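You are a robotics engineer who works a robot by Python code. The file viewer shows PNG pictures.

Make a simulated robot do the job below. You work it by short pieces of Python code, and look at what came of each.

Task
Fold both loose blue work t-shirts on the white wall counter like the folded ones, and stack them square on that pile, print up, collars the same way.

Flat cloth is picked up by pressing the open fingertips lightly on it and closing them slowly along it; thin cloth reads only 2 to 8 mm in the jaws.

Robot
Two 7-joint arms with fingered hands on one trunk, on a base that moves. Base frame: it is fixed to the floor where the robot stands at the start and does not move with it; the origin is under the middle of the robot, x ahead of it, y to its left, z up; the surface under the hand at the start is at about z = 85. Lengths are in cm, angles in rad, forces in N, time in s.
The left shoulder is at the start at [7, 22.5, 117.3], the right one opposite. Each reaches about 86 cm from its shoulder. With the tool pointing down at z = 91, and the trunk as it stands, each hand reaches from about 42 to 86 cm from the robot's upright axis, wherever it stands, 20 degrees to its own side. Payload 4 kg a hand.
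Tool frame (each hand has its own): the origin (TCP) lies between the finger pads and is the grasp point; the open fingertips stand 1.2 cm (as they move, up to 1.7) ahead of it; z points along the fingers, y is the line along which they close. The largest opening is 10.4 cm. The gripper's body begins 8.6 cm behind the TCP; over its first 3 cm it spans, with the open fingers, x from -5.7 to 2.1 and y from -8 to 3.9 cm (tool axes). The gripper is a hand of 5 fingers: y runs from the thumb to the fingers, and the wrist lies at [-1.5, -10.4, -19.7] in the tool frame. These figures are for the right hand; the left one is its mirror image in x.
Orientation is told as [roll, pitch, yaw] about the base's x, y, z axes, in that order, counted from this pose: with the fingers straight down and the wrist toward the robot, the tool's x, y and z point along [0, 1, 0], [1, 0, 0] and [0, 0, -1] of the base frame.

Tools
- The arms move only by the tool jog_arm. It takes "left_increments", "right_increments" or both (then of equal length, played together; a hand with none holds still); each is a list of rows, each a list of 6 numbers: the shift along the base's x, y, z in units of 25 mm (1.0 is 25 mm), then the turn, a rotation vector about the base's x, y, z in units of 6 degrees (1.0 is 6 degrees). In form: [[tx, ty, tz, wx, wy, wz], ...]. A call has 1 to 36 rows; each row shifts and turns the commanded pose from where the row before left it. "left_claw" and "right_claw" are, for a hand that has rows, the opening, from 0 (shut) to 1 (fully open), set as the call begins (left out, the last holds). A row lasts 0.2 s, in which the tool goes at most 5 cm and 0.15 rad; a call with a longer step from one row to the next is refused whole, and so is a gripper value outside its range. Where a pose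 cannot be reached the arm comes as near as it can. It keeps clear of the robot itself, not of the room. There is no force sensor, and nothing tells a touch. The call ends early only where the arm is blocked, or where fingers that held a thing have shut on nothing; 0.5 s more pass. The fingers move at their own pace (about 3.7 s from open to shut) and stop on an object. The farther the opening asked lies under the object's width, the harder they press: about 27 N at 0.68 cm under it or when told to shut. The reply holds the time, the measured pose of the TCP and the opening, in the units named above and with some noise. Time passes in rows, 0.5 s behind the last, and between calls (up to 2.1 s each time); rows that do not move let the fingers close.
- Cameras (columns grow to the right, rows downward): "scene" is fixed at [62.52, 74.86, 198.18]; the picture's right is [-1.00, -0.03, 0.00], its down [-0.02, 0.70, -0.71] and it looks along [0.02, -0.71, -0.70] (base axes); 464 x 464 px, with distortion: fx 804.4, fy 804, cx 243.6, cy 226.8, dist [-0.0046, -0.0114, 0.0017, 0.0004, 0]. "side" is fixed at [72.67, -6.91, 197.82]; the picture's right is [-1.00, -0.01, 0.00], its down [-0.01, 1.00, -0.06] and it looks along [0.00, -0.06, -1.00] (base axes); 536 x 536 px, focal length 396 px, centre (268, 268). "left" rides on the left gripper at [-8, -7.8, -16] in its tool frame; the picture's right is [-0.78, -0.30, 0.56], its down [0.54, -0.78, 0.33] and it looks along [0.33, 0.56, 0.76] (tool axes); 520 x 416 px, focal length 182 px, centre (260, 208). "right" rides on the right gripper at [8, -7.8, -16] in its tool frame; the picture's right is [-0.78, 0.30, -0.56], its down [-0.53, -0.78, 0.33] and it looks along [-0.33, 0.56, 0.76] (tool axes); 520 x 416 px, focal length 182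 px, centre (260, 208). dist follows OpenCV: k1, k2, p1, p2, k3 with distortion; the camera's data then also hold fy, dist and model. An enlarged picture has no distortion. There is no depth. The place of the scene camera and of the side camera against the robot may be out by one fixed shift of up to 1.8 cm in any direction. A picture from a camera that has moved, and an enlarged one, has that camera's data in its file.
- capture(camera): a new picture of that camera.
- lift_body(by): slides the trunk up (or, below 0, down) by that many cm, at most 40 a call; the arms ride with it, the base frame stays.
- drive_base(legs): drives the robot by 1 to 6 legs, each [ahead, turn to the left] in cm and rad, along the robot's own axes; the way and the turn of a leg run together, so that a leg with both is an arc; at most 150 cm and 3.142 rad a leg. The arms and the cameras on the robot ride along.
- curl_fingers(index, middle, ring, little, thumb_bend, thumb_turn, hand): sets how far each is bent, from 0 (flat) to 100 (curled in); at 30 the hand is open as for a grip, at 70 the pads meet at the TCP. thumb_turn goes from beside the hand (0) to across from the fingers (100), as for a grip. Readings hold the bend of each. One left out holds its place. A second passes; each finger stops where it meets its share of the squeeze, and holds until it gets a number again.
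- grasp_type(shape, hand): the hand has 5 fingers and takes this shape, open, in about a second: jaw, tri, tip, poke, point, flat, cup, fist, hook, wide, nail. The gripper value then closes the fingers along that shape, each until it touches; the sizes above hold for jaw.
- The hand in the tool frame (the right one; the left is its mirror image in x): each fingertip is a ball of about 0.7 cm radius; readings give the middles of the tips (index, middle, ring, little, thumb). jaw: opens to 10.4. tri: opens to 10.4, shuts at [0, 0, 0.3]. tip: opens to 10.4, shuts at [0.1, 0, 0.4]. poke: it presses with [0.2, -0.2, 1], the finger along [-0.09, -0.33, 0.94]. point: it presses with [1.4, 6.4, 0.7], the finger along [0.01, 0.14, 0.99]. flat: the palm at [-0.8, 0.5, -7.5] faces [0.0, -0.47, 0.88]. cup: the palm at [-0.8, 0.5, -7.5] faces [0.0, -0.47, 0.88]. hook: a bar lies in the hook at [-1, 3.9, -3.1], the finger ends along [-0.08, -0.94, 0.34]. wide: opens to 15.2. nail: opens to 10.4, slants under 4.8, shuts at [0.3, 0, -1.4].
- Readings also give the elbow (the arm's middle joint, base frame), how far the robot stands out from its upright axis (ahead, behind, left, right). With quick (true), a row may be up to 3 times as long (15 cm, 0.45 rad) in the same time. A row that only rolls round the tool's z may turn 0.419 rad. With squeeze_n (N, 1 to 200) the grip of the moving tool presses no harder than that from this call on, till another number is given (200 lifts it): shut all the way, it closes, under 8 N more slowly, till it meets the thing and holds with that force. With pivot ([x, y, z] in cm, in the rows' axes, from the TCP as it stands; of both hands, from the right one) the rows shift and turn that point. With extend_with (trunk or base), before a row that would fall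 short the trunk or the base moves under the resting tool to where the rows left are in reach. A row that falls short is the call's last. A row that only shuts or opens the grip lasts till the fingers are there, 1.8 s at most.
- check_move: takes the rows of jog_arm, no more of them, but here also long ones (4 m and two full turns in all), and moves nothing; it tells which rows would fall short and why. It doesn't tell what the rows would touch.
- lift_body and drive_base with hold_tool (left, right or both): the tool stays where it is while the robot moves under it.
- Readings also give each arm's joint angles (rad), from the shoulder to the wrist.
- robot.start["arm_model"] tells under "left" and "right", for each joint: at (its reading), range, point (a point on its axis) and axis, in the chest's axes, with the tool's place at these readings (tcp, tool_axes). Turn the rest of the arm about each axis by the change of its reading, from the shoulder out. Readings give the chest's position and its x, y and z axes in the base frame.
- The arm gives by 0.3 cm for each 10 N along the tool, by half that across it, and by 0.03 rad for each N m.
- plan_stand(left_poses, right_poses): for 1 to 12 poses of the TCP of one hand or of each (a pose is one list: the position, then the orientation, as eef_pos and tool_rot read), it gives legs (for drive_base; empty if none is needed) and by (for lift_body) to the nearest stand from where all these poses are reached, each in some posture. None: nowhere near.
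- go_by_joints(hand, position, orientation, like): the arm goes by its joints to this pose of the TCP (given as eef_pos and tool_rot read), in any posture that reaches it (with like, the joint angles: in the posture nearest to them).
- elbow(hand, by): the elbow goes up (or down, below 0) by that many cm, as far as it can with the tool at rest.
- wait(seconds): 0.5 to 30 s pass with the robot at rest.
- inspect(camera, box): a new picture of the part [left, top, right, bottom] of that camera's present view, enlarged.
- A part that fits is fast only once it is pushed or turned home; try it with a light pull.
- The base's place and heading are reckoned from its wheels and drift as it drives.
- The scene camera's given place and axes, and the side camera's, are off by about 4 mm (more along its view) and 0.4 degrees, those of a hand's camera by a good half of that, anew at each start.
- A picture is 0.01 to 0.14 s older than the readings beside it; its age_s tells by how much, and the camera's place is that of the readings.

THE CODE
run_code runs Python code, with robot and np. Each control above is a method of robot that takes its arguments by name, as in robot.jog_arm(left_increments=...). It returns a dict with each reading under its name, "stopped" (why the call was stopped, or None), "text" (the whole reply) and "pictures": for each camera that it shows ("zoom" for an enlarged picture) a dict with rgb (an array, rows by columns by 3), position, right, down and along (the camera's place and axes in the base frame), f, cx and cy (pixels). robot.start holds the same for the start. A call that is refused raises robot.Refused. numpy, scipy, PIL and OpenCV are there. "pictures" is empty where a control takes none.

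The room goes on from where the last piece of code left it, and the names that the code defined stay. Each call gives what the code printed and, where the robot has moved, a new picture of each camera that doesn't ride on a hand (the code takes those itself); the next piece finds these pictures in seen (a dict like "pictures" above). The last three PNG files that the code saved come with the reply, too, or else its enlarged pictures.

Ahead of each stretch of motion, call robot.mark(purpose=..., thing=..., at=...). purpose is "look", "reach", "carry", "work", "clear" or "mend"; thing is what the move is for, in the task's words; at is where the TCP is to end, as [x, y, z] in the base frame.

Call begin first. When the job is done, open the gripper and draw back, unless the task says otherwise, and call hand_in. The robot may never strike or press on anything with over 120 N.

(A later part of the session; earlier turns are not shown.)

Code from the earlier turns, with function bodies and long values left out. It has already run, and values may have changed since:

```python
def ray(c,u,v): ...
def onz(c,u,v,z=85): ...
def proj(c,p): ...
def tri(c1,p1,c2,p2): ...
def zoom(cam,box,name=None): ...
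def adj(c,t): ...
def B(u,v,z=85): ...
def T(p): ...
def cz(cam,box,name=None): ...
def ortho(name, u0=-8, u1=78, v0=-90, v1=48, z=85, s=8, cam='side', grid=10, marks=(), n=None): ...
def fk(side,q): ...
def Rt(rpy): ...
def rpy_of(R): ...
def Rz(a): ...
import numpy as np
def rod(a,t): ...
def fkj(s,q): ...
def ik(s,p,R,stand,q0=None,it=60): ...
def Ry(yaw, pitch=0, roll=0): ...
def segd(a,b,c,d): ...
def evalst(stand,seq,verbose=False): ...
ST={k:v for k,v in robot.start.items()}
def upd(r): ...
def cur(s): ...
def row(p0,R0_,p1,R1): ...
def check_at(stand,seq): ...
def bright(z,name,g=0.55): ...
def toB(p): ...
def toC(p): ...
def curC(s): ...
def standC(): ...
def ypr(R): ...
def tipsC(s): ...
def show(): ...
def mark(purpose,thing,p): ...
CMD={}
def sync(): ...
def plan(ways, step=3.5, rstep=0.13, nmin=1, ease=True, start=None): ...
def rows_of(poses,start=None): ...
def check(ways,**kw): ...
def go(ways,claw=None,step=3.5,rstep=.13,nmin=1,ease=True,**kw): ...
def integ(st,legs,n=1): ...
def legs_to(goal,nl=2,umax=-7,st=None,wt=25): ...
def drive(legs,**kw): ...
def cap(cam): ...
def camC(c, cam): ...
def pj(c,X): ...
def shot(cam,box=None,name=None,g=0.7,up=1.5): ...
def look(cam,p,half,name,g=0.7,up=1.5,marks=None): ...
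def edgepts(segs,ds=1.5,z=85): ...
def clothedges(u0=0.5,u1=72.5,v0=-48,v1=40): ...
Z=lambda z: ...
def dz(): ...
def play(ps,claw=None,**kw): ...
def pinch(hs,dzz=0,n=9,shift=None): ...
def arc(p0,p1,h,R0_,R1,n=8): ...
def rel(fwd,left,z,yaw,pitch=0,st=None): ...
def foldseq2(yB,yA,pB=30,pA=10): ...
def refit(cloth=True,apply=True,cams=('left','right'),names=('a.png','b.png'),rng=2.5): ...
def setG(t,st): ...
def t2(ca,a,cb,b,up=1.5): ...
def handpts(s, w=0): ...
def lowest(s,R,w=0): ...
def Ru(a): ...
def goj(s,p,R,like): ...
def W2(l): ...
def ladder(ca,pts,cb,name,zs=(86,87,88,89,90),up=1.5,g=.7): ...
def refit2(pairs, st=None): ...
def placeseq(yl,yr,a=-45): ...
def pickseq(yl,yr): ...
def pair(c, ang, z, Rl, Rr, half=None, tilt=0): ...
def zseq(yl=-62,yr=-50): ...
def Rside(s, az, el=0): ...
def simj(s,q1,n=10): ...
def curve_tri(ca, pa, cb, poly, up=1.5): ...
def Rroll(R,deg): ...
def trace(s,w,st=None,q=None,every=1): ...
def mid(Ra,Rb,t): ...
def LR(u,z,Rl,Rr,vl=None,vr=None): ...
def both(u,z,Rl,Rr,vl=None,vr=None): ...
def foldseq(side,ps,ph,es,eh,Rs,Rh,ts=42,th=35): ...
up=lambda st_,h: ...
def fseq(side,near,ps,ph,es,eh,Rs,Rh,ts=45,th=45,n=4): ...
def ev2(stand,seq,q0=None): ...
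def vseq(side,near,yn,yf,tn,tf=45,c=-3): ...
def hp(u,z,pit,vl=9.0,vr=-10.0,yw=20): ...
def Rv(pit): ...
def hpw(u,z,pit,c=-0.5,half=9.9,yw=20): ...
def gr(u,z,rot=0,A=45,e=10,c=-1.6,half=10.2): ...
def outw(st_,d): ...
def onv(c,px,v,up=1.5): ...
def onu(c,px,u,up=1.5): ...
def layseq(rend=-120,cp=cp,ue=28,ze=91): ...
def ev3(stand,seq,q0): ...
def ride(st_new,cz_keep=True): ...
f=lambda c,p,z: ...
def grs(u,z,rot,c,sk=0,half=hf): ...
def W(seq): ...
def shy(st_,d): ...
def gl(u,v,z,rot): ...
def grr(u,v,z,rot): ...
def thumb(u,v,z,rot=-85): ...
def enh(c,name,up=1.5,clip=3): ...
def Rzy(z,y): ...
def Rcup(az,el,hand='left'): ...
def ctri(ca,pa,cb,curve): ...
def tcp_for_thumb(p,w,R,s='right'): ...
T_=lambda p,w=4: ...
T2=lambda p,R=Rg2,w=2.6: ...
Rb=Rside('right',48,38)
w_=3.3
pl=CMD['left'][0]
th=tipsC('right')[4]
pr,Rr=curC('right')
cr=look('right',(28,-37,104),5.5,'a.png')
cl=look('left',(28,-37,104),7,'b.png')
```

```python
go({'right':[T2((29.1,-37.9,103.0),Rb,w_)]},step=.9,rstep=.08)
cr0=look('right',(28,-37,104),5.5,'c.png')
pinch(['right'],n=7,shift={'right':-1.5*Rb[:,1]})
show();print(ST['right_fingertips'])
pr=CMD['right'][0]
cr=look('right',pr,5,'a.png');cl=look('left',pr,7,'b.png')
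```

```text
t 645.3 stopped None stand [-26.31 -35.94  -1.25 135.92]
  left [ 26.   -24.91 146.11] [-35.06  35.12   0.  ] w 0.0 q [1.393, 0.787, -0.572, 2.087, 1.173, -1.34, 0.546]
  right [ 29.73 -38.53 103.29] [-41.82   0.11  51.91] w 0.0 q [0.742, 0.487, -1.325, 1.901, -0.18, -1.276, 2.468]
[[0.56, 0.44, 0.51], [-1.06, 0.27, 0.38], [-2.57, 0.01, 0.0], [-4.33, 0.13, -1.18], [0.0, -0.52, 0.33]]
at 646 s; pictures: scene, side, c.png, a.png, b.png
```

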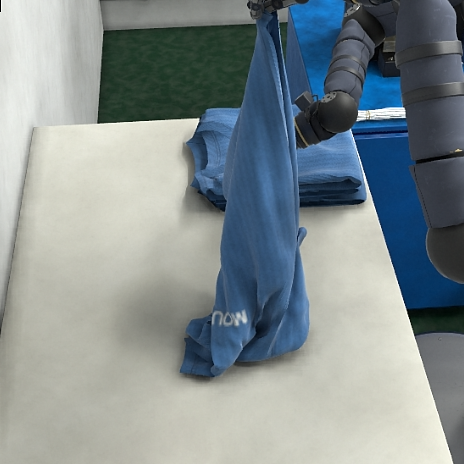

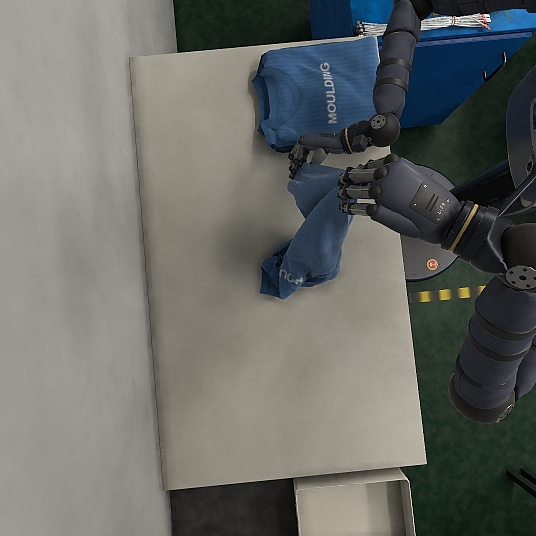

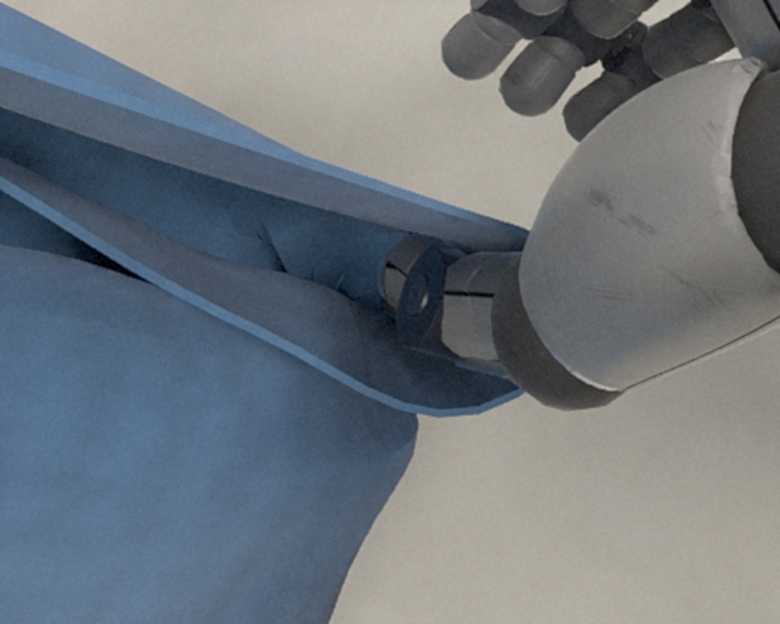

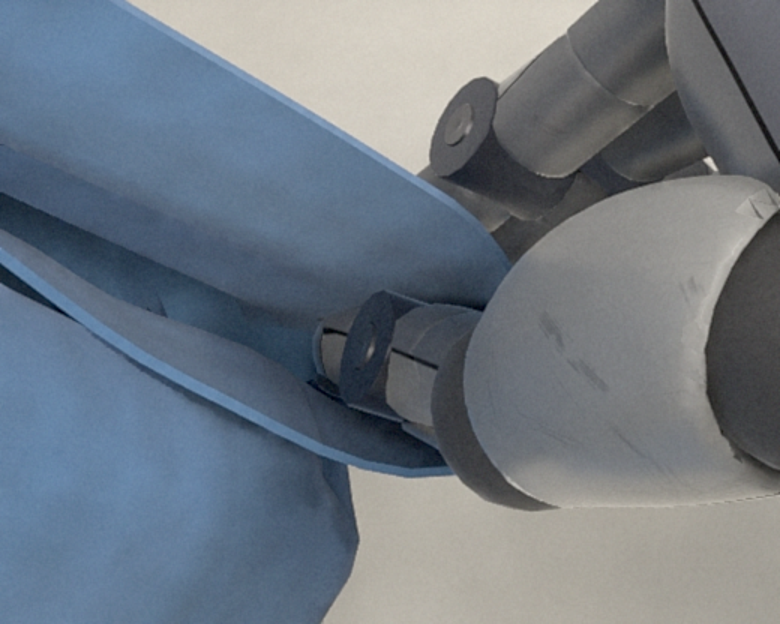

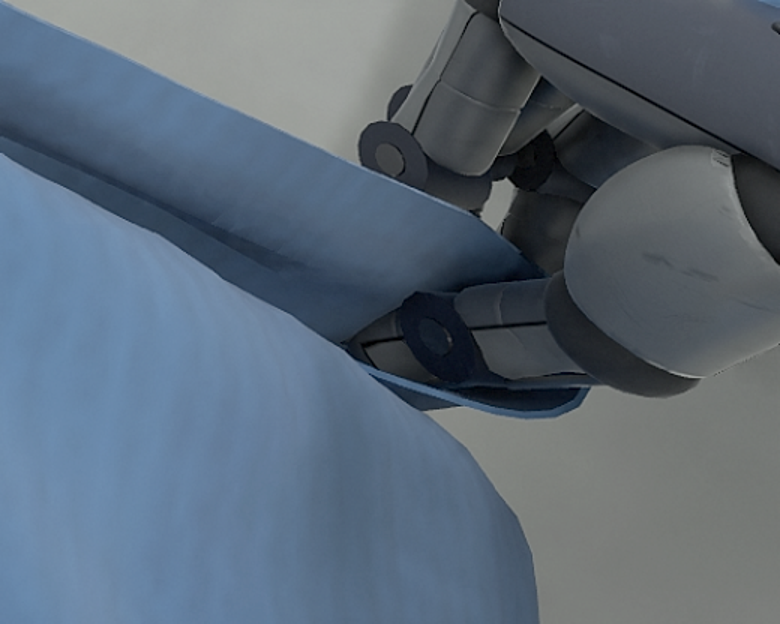

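```python
pl,Rl0=CMD['left'];pr,Rr0=CMD['right']
RlE=Ry(-12,55);RrE=Ry(12,55)
def spread(ts):
    wl=[];wr=[]
    a0=np.arctan2(pl[2]-pr[2],pl[1]-pr[1]);a1=np.arctan2(2.5,43)
    m0=(pl+pr)/2;m1=np.array([22,-17,160.])
    for t in ts:
        a=a0+(a1-a0)*min(1,t*1.15);d=44.6-2.6*min(1,3*t)+1.2*max(0,(t-.6)/.4)
        m=m0+(m1-m0)*np.array([t,min(1,t*1.7),t]);du=(pl[0]-pr[0])*(1-t)
        h=np.array([du/2,d/2*np.cos(a),d/2*np.sin(a)])
        wl.append((m+h,mid(Rl0,RlE,t)));wr.append((m-h,mid(Rr0,RrE,t)))
    return {'left':wl,'right':wr}
ww=spread([.2,.4,.6,.8,1])
ps=plan(ww);print([round(float(np.linalg.norm(a[0]-b[0])),1) for a,b in zip(ps['left'],ps['right'])])
r=check(ww);print(r);trace('left',ww,every=3);trace('right',ww,every=3)
```

```text
[44.7, 44.0, 43.5, 43.1, 42.7, 42.4, 42.1, 42.0, 42.1, 42.2, 42.0, 41.9, 42.1, 42.4, 42.7, 42.9, 43.1, 43.2]
every row is in reach
[ 25.9 -23.4 146.6] 0.0 [ 1.39  0.81 -0.55  2.09  1.19 -1.34  0.53] elb [  5.1   9.1 133.4] wr [ 10.2 -11.  156.5]
[ 25.1 -14.3 149.8] 0.0 [ 1.33  1.02 -0.38  2.05  1.34 -1.29  0.4 ] elb [ -0.3  13.7 133.5] wr [  8.1  -2.7 158.5]
[ 24.5  -6.3 152.2] 0.0 [ 1.24  1.18 -0.24  1.97  1.46 -1.23  0.26] elb [ -5.2  16.4 133.5] wr [  6.2   4.2 159.7]
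[ 23.8   0.9 154.1] 0.0 [ 1.09  1.31 -0.08  1.87  1.57 -1.15  0.12] elb [ -9.6  18.1 133.8] wr [  4.5  10.3 160.4]
[ 23.2   3.4 155.4] 0.0 [ 0.96  1.38  0.05  1.86  1.57 -1.08  0.12] elb [-11.9  18.7 134. ] wr [  3.   11.7 160.4]
[ 22.5   4.4 157.9] 0.0 [ 1.01  1.42  0.02  1.88  1.51 -1.04  0.21] elb [-12.8  18.9 135. ] wr [  1.5  11.3 161.5]
[ 29.4 -38.7 104.7] 0.0 [ 0.76  0.5  -1.33  1.94 -0.18 -1.31  2.44] elb [  0.7 -73.3 114.6] wr [ 10.5 -43.8 115.4]
[ 28.  -38.7 114.4] 0.0 [ 0.92  0.51 -1.33  2.14 -0.12 -1.53  2.21] elb [  3.9 -73.6 118.4] wr [  8.3 -43.3 123.8]
[ 26.7 -37.8 124.3] 0.0 [ 1.13  0.45 -1.29  2.26 -0.01 -1.72  1.98] elb [  7.7 -71.9 123.5] wr [  6.3 -42.2 132.3]
[ 25.4 -36.3 134.1] 0.0 [ 1.36  0.36 -1.21  2.28  0.15 -1.84  1.76] elb [ 10.9 -69.3 130.1] wr [  4.5 -40.8 140.7]
[ 24.2 -37.1 144. ] 0.0 [ 1.58  0.36 -1.08  2.25  0.34 -1.85  1.54] elb [ 11.4 -69.3 137.2] wr [  3.  -41.9 149.1]
[ 22.9 -38.4 153.8] 0.0 [ 1.79  0.39 -0.96  2.16  0.52 -1.76  1.27] elb [ 10.1 -70.4 143.7] wr [  1.5 -43.9 157.4]
at 646 s; pictures: scene, side
```

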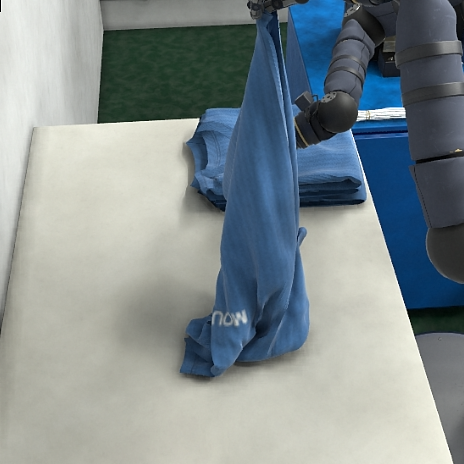

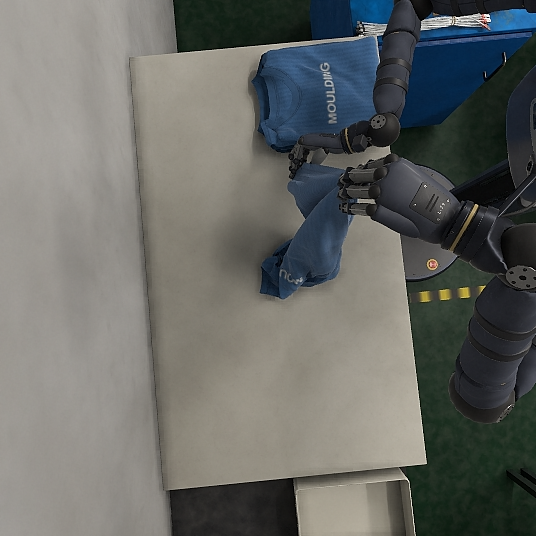

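```python
mark('carry','t-shirt 2, spread by its hem',ww['right'][-1][0])
go(ww,step=3)
show()
cs=shot('scene',[60,0,464,404],'a.png');cl=shot('left',[0,0,520,416],'b.png');cr=shot('right',[0,0,520,416],'c.png')
```

```text
t 650.6 stopped None stand [-26.31 -35.94  -1.25 136.22]
  left [ 21.99   4.71 161.37] [-11.85  55.12  -0.11] w 0.0 q [1.283, 1.356, -0.14, 1.843, 1.419, -1.136, 0.25]
  right [ 22.06 -38.39 158.87] [12.38 54.89 -0.57] w 0.0 q [1.895, 0.393, -0.937, 2.087, 0.6, -1.696, 1.114]
at 651 s; pictures: scene, side, a.png, b.png, c.png
```

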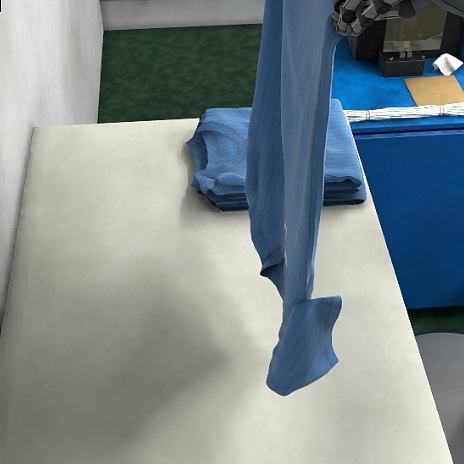

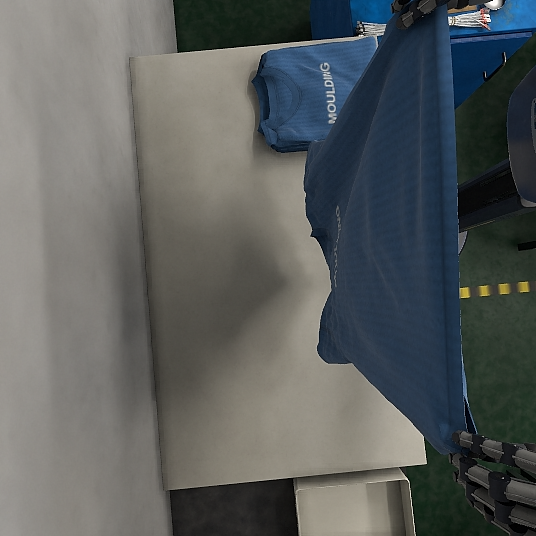

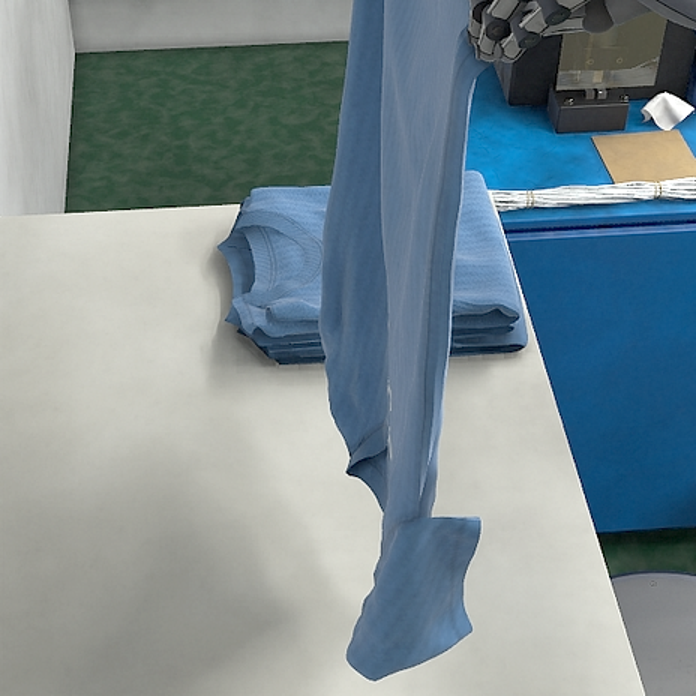

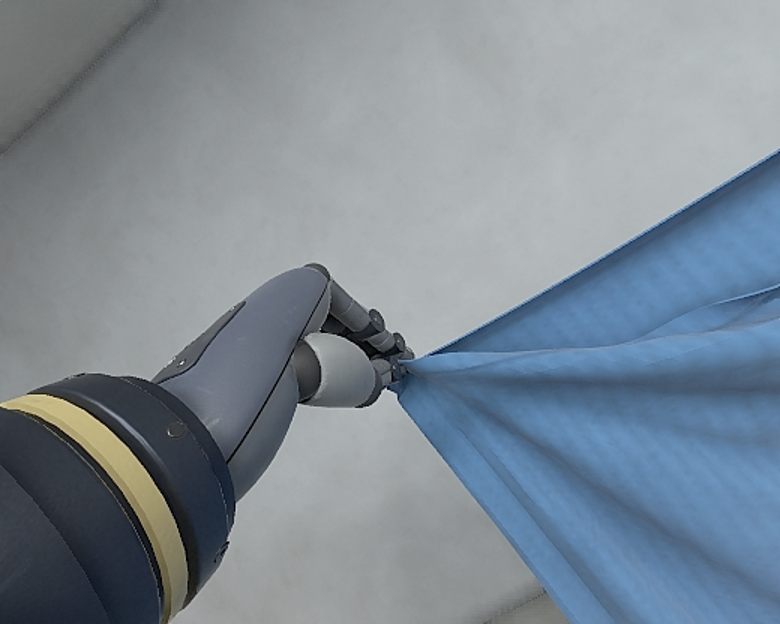

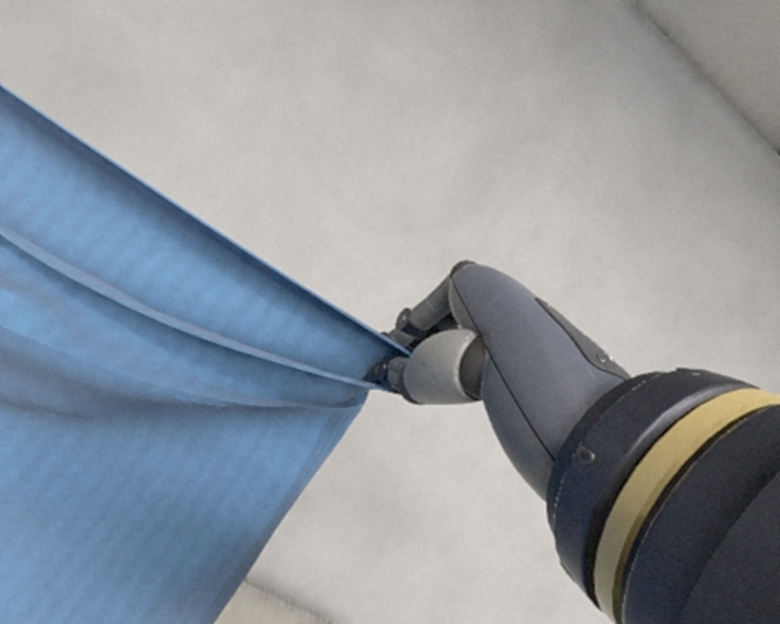

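```python
c2=shot('side',[240,100,440,400],'a.png')
print(c2['rgb'].shape)
cS=camC(cap('side'),'side')
for nm,a,b in[('L sleeve low',(375,680),(319,348)),('neck',(348,471),(310,235)),('R sleeve',(325,330),(305,185))]:
    print(nm,t2(cs,a,cS,(b[0]*1.5,b[1]*1.5)))
for g in[(-46,-2,0)]:
    for n in(2,3,4):print(n,legs_to(g,n))
print(ST['trunk travel left (down, up)'],ST['stands out'])
```

```text
(536, 536, 3)
L sleeve low (array([27.6,  3.8, 99. ]), np.float64(0.94))
neck (array([ 26.6, -25.2,  93.7]), np.float64(0.44))
R sleeve (array([ 27.9, -36.1, 103.6]), np.float64(0.18))
2 [[-24.32, -2.057], [-22.89, 2.079]]
3 [[-4.13, -1.127], [-33.16, 0.018], [-3.24, 1.131]]
4 [[0.04, -0.804], [-20.3, -0.428], [-19.85, 0.45], [0.71, 0.803]]
[-85.5, 8.5] [50.0, 27.0, 62.0, 41.0]
at 653 s; pictures: a.png
```

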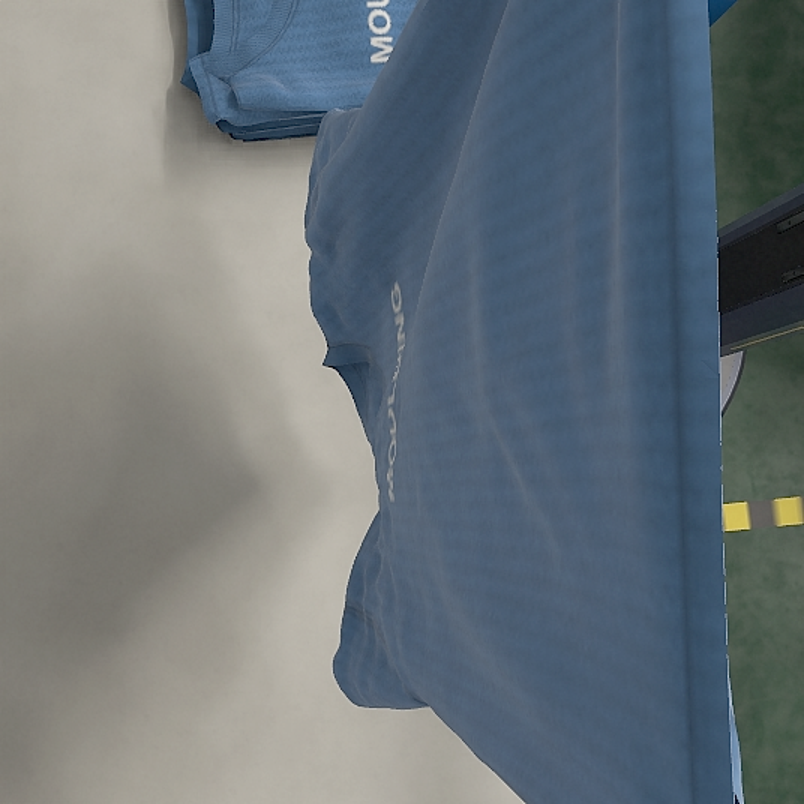

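```python
mark('carry','t-shirt 2 to the middle of the counter',(2,-2,165))
upd(robot.lift_body(by=6));sync()
L=legs_to((-46,-2,0),3);drive(L);show()
cs=shot('scene',[60,60,464,464],'a.png');cl=shot('left',[0,0,520,416],'b.png');cr=shot('right',[0,0,520,416],'c.png')
```

```text
t 663.8 stopped None stand [-46.85  -2.16   1.04 142.05]
  left [ -0.05  41.04 167.36] [-9.73 55.18  0.17] w 0.0 q [1.304, 1.358, -0.161, 1.841, 1.415, -1.134, 0.251]
  right [  1.69  -1.99 164.83] [14.79 54.89 -0.57] w 0.0 q [1.895, 0.391, -0.934, 2.084, 0.604, -1.696, 1.11]
at 665 s; pictures: scene, side, a.png, b.png, c.png
```

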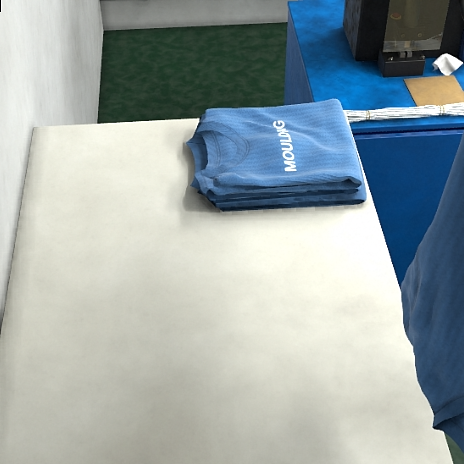

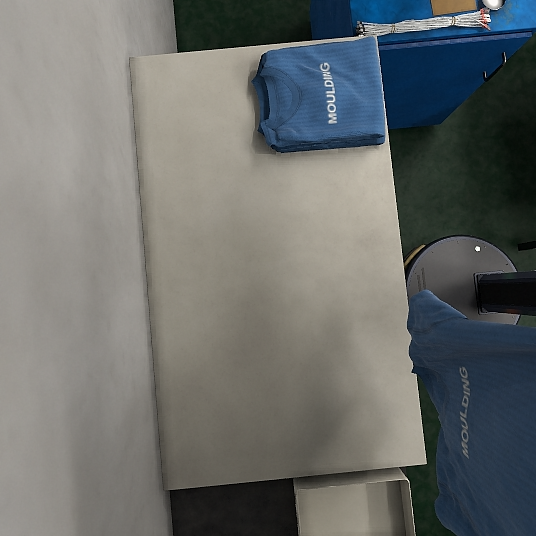

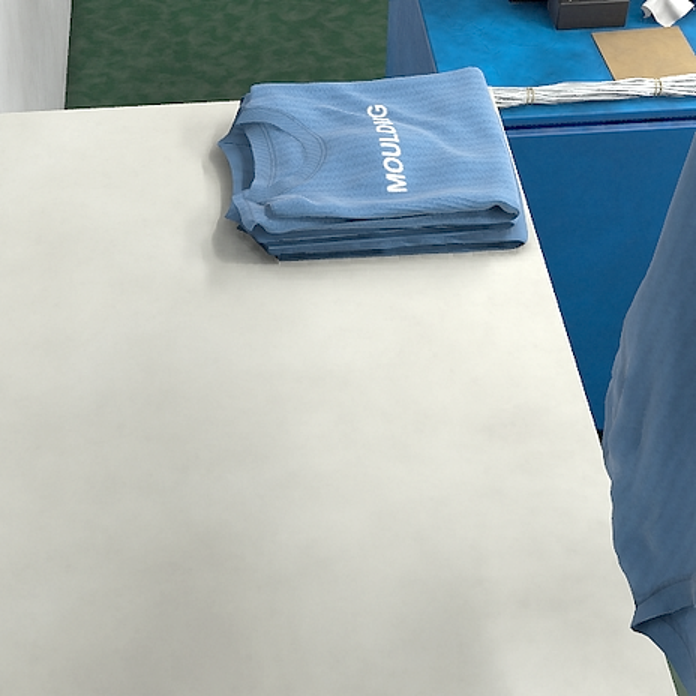

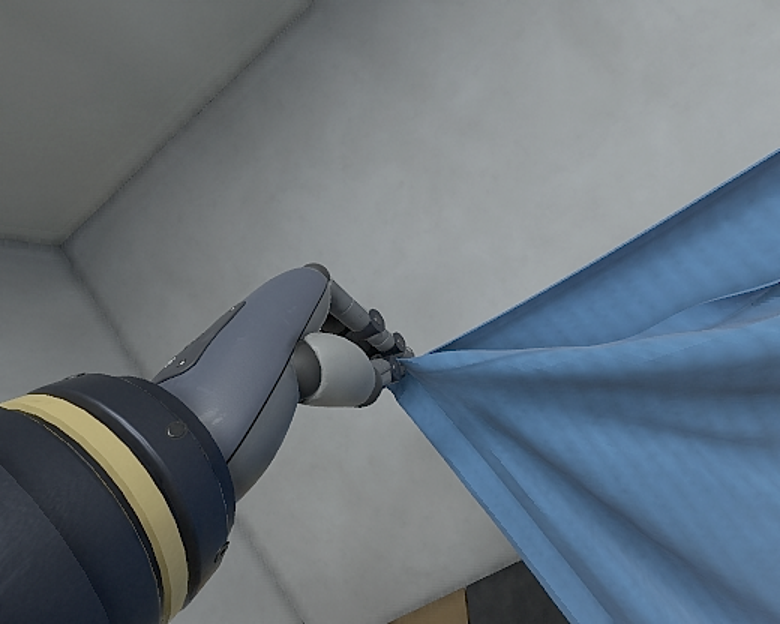

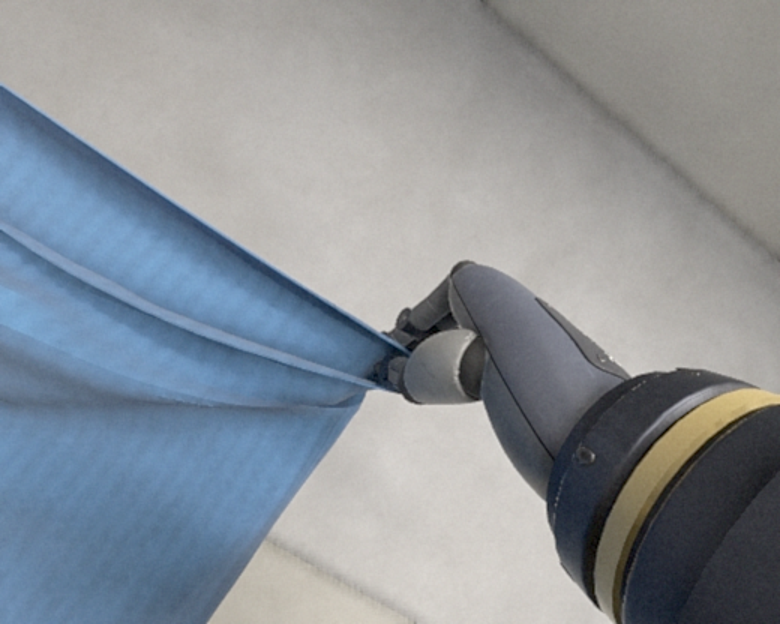

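```python
CV=-2.0
def hh(u,z,pit,dz=2.5,du=0,yw=12,c=None,half=21.5):
    c=CV if c is None else c
    return {'left':(np.array([u+du/2,c+half,z+dz/2]),Ry(-yw,pit)),'right':(np.array([u-du/2,c-half,z-dz/2]),Ry(yw,pit))}
seq=[hh(-6,162,40,c=7),hh(-9,153,25,c=0),hh(-9.5,142,15)]
print(check(W(seq)));trace('left',W(seq),every=3);trace('right',W(seq),every=3)
S=list(standC());S[3]=115
print(check_at(S,[hh(-9.5,115,15),hh(4,108,15),hh(16,102,20,1.5,2),hh(27,99,25,.5,2.5)]))
```

```text
right hand would fall short: row 12, 13 (row 12: joint 4 at its end (1 is at the shoulder); short by 2.3 cm and 0.035 rad; the last pose is in reach with the trunk moved by -5.0 cm; with extend_with the robot looks for a place from which the rows are in reach)
[ -0.7  39.7 167.3] 0.0 [ 1.35  1.34 -0.19  1.85  1.41 -1.19  0.27] elb [-32.6  52.6 142.3] wr [-22.2  44.9 170.5]
[ -4.5  31.8 165. ] 0.0 [ 1.6   1.22 -0.32  2.02  1.39 -1.51  0.49] elb [-28.9  51.4 144.3] wr [-25.1  37.4 171.8]
[ -7.7  24.6 159.7] 0.0 [ 1.73  1.09 -0.43  2.18  1.45 -1.75  0.75] elb [-25.4  49.7 146.4] wr [-26.5  30.2 170.6]
[ -9.2  20.6 151.2] 0.0 [ 1.66  1.07 -0.51  2.36  1.52 -1.82  0.95] elb [-24.2  49.2 145.4] wr [-25.6  25.6 165.6]
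[ -9.5  19.5 143.2] 0.8 [ 1.5   1.1  -0.57  2.45  1.5  -1.76  1.  ] elb [-24.8  49.7 142.6] wr [-23.1  24.3 160.4]
[  0.8  -3.3 164.8] 0.0 [ 1.9   0.41 -0.91  2.1   0.65 -1.73  1.1 ] elb [-10.4 -35.6 153.3] wr [-20.3 -10.1 168.1]
[ -4.2 -11.2 162.5] 0.0 [ 1.9   0.57 -0.72  2.23  0.97 -1.9   1.08] elb [-12.8 -40.8 152.8] wr [-24.6 -17.4 169.3]
[ -7.8 -18.4 157.2] 0.0 [ 1.84  0.8  -0.58  2.33  1.31 -1.94  1.08] elb [-16.6 -47.1 150. ] wr [-26.5 -23.9 168.1]
[ -9.2 -22.4 148.7] 0.1 [ 1.6   1.01 -0.48  2.45  1.47 -1.88  1.06] elb [-20.8 -51.7 144.4] wr [-25.6 -27.4 163.2]
[ -9.5 -23.5 140.8] 2.4 [ 1.5   1.19 -0.65  2.45  1.52 -1.69  0.98] elb [-25.6 -54.5 142.7] wr [-21.3 -28.7 159.4]
right hand would fall short: row 1, 2 (row 1: joint 4 at its end (1 is at the shoulder); short by 7.3 cm and 0.157 rad; another posture of the arm reaches the last pose; with extend_with the robot looks for a place from which the rows are in reach)
at 667 s; pictures: scene, side
```

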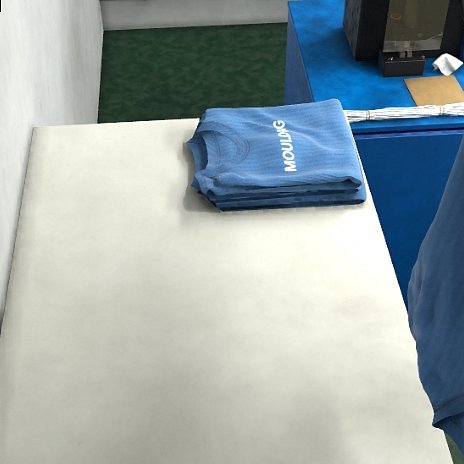

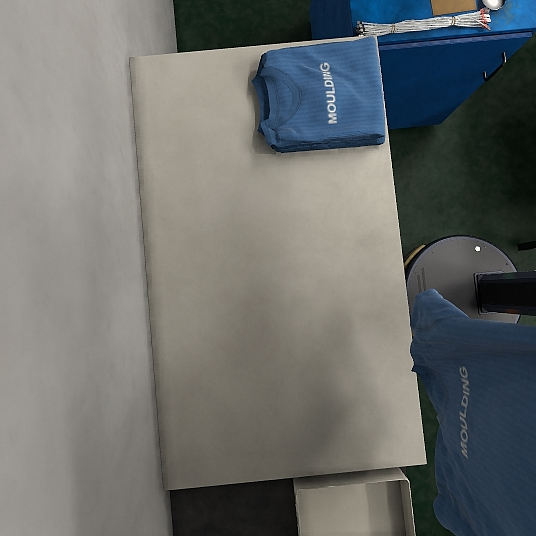

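```python
seq=[hh(-5,164,42,c=8),hh(-8.5,156,28)]
r1=check(W(seq));print(r1)
S=list(standC());S[3]=115
seq2=[hh(-8.5,129,28),hh(-3,120,20),hh(5,110,15),hh(16,102,20,1.5,2),hh(27,99,25,.5,2.5)]
r2=check_at(S,seq2);print(r2)
if 'every' in r1 and 'every' in r2:
    mark('carry','t-shirt 2, to lay it flat',(-8.5,-2,129))
    go(W(seq),step=2.6);show()
    c2=shot('side',[330,160,536,460],'a.png')
    cl=shot('left',[0,0,520,416],'b.png');cr=shot('right',[0,0,520,416],'c.png')
```

```text
every row is in reach
every row is in reach
t 670.7 stopped None stand [-46.85  -2.16   1.04 142.01]
  left [ -8.51  19.42 157.25] [-11.91  27.79  -0.  ] w 0.0 q [1.918, 1.007, -0.674, 2.25, 1.492, -1.789, 0.962]
  right [ -8.59 -23.65 154.75] [12.1  28.02 -0.11] w 0.0 q [1.874, 1.133, -0.663, 2.337, 1.517, -1.731, 0.967]
at 671 s; pictures: scene, side, a.png, b.png, c.png
```

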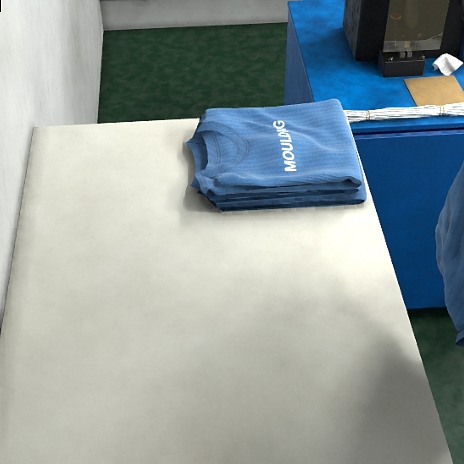

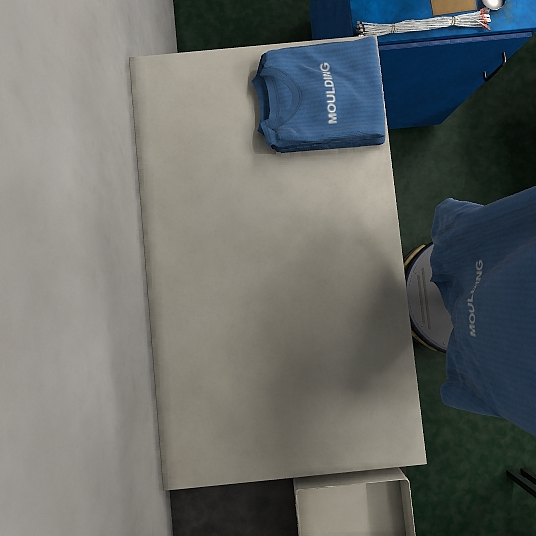

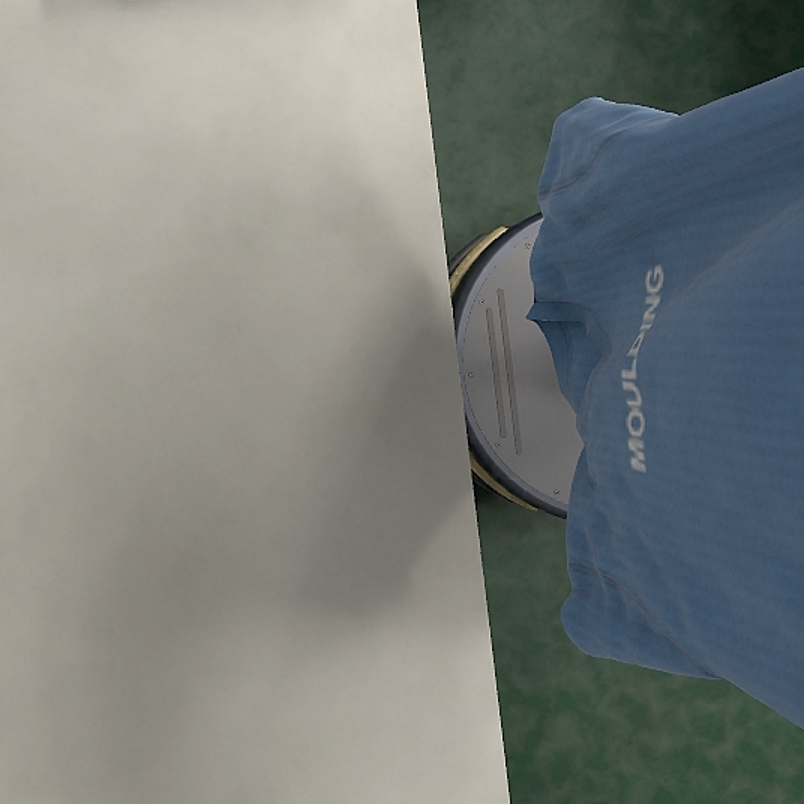

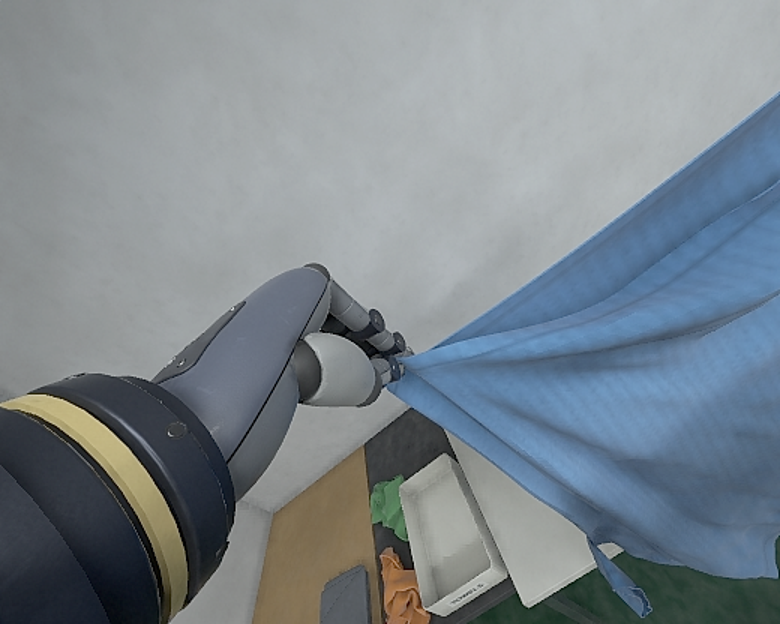

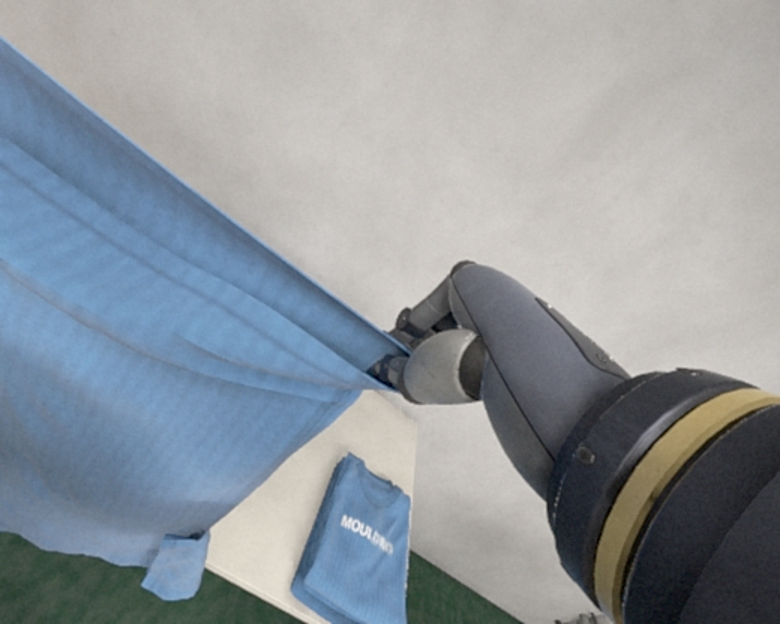

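```python
upd(robot.lift_body(by=115-standC()[3]));sync()
mark('work','lay t-shirt 2 flat, face down',(63,-2,88))
go(W(seq2[1:]),step=2.6);show()
ortho('a.png',-25,76,-55,45,z=85,s=7)
cl=shot('left',[0,0,520,416],'b.png');cr=shot('right',[0,0,520,416],'c.png')
```

```text
t 682.2 stopped None stand [-46.85  -2.16   1.04 114.95]
  left [28.26 19.41 99.16] [-12.03  24.92   0.29] w 0.0 q [1.232, 0.679, -1.091, 1.41, 0.745, -0.805, 0.576]
  right [ 25.69 -23.48  98.64] [12.15 24.69  0.11] w 0.0 q [1.215, 0.817, -1.127, 1.56, 0.738, -0.805, 0.668]
at 683 s; pictures: scene, side, a.png, b.png, c.png
```

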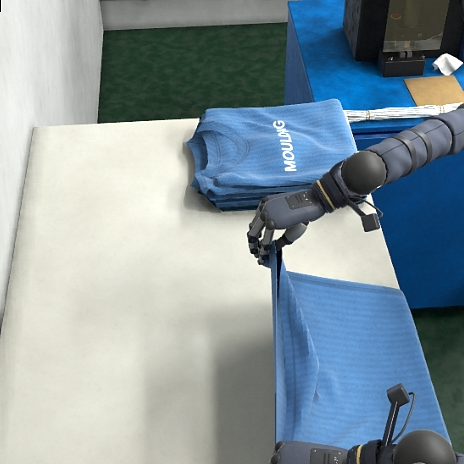

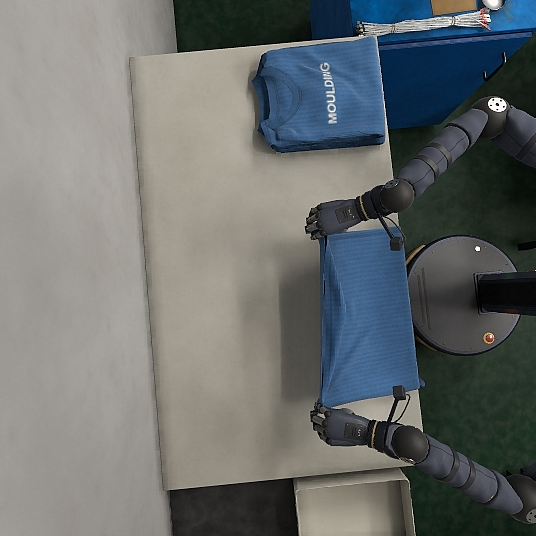

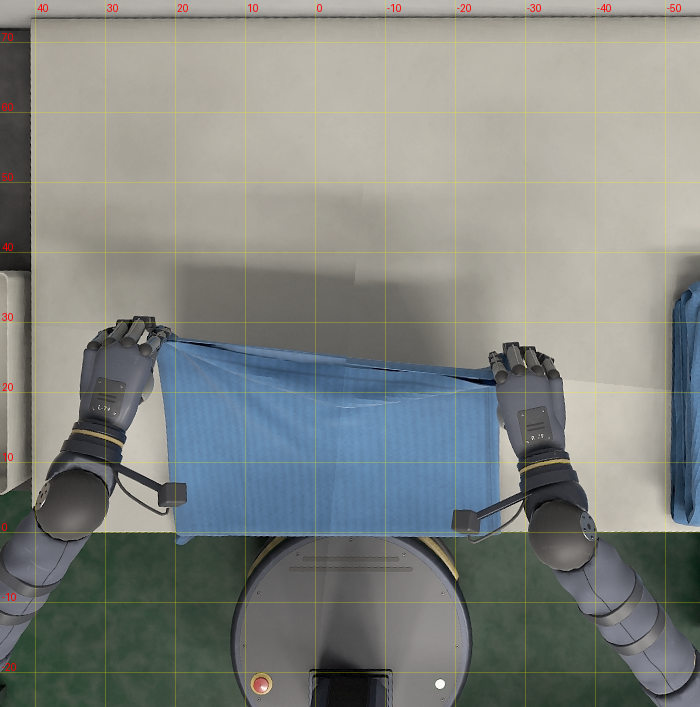

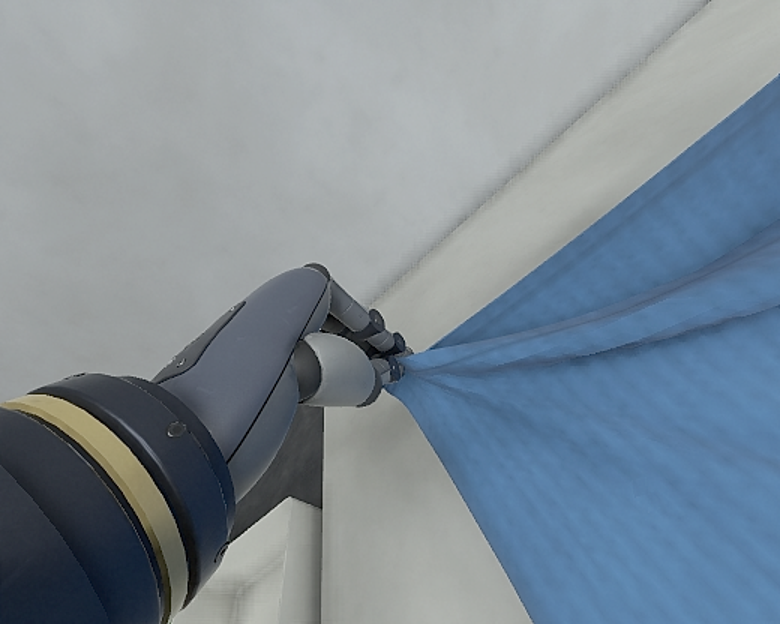

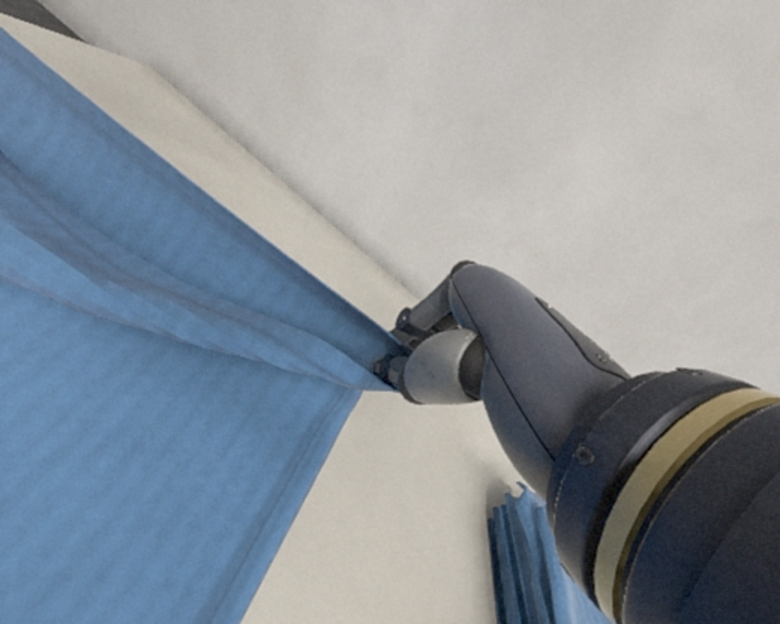

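```python
drive([[34,0]]);show()
ortho('a.png',-15,76,-55,45,z=85,s=8)
cs=shot('scene',[0,150,464,464],'b.png')
```

```text
t 686.4 stopped None stand [-12.2   -1.66   1.44 114.95]
  left [62.58 20.49 99.09] [-11.51  24.98   0.4 ] w 0.0 q [1.23, 0.681, -1.091, 1.41, 0.744, -0.803, 0.576]
  right [ 60.3  -22.55  98.55] [12.44 24.69  0.11] w 0.0 q [1.213, 0.817, -1.126, 1.559, 0.737, -0.805, 0.668]
at 687 s; pictures: scene, side, a.png, b.png
```

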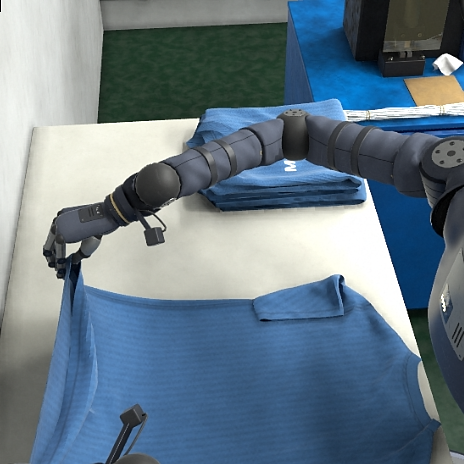

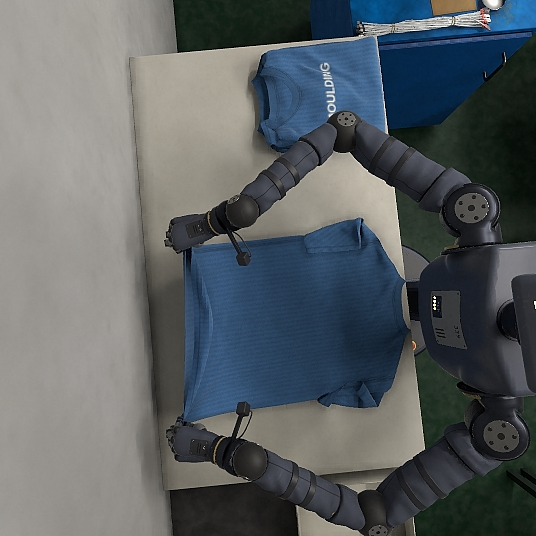

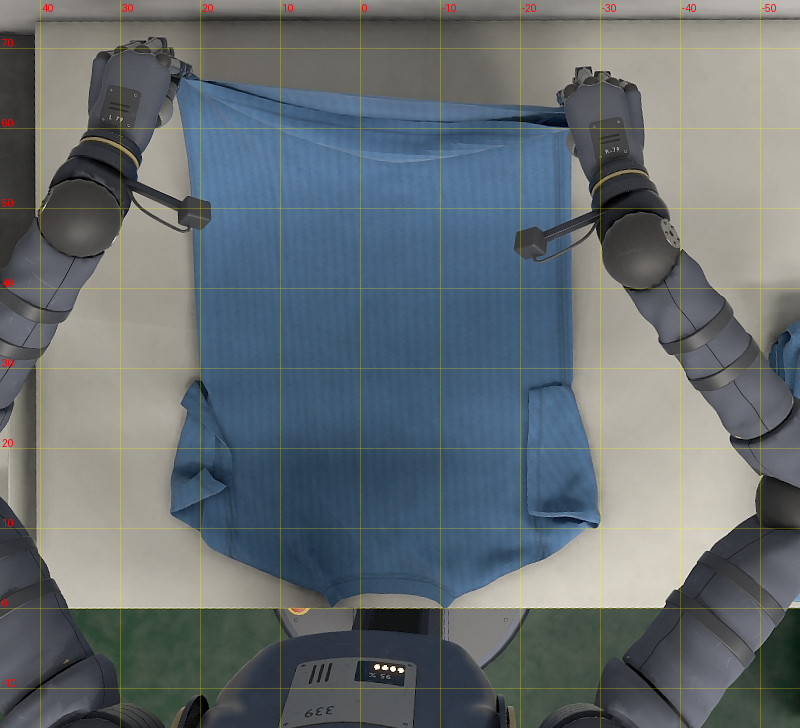

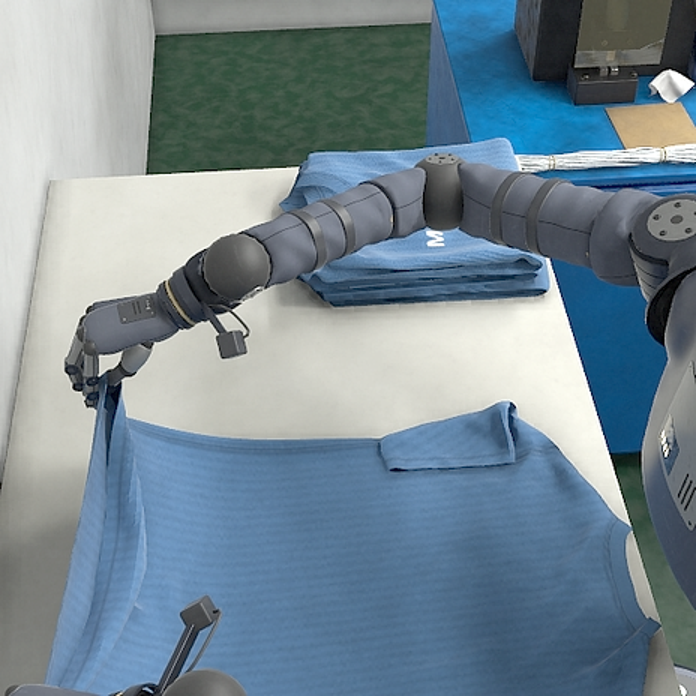

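```python
cl=shot('left',[0,0,520,416],'a.png');cr=shot('right',[0,0,520,416],'b.png')
cs=look('scene',CMD['right'][0],7,'c.png',marks=tipsC('right'))
```

```text
at 687 s; pictures: a.png, b.png, c.png
```

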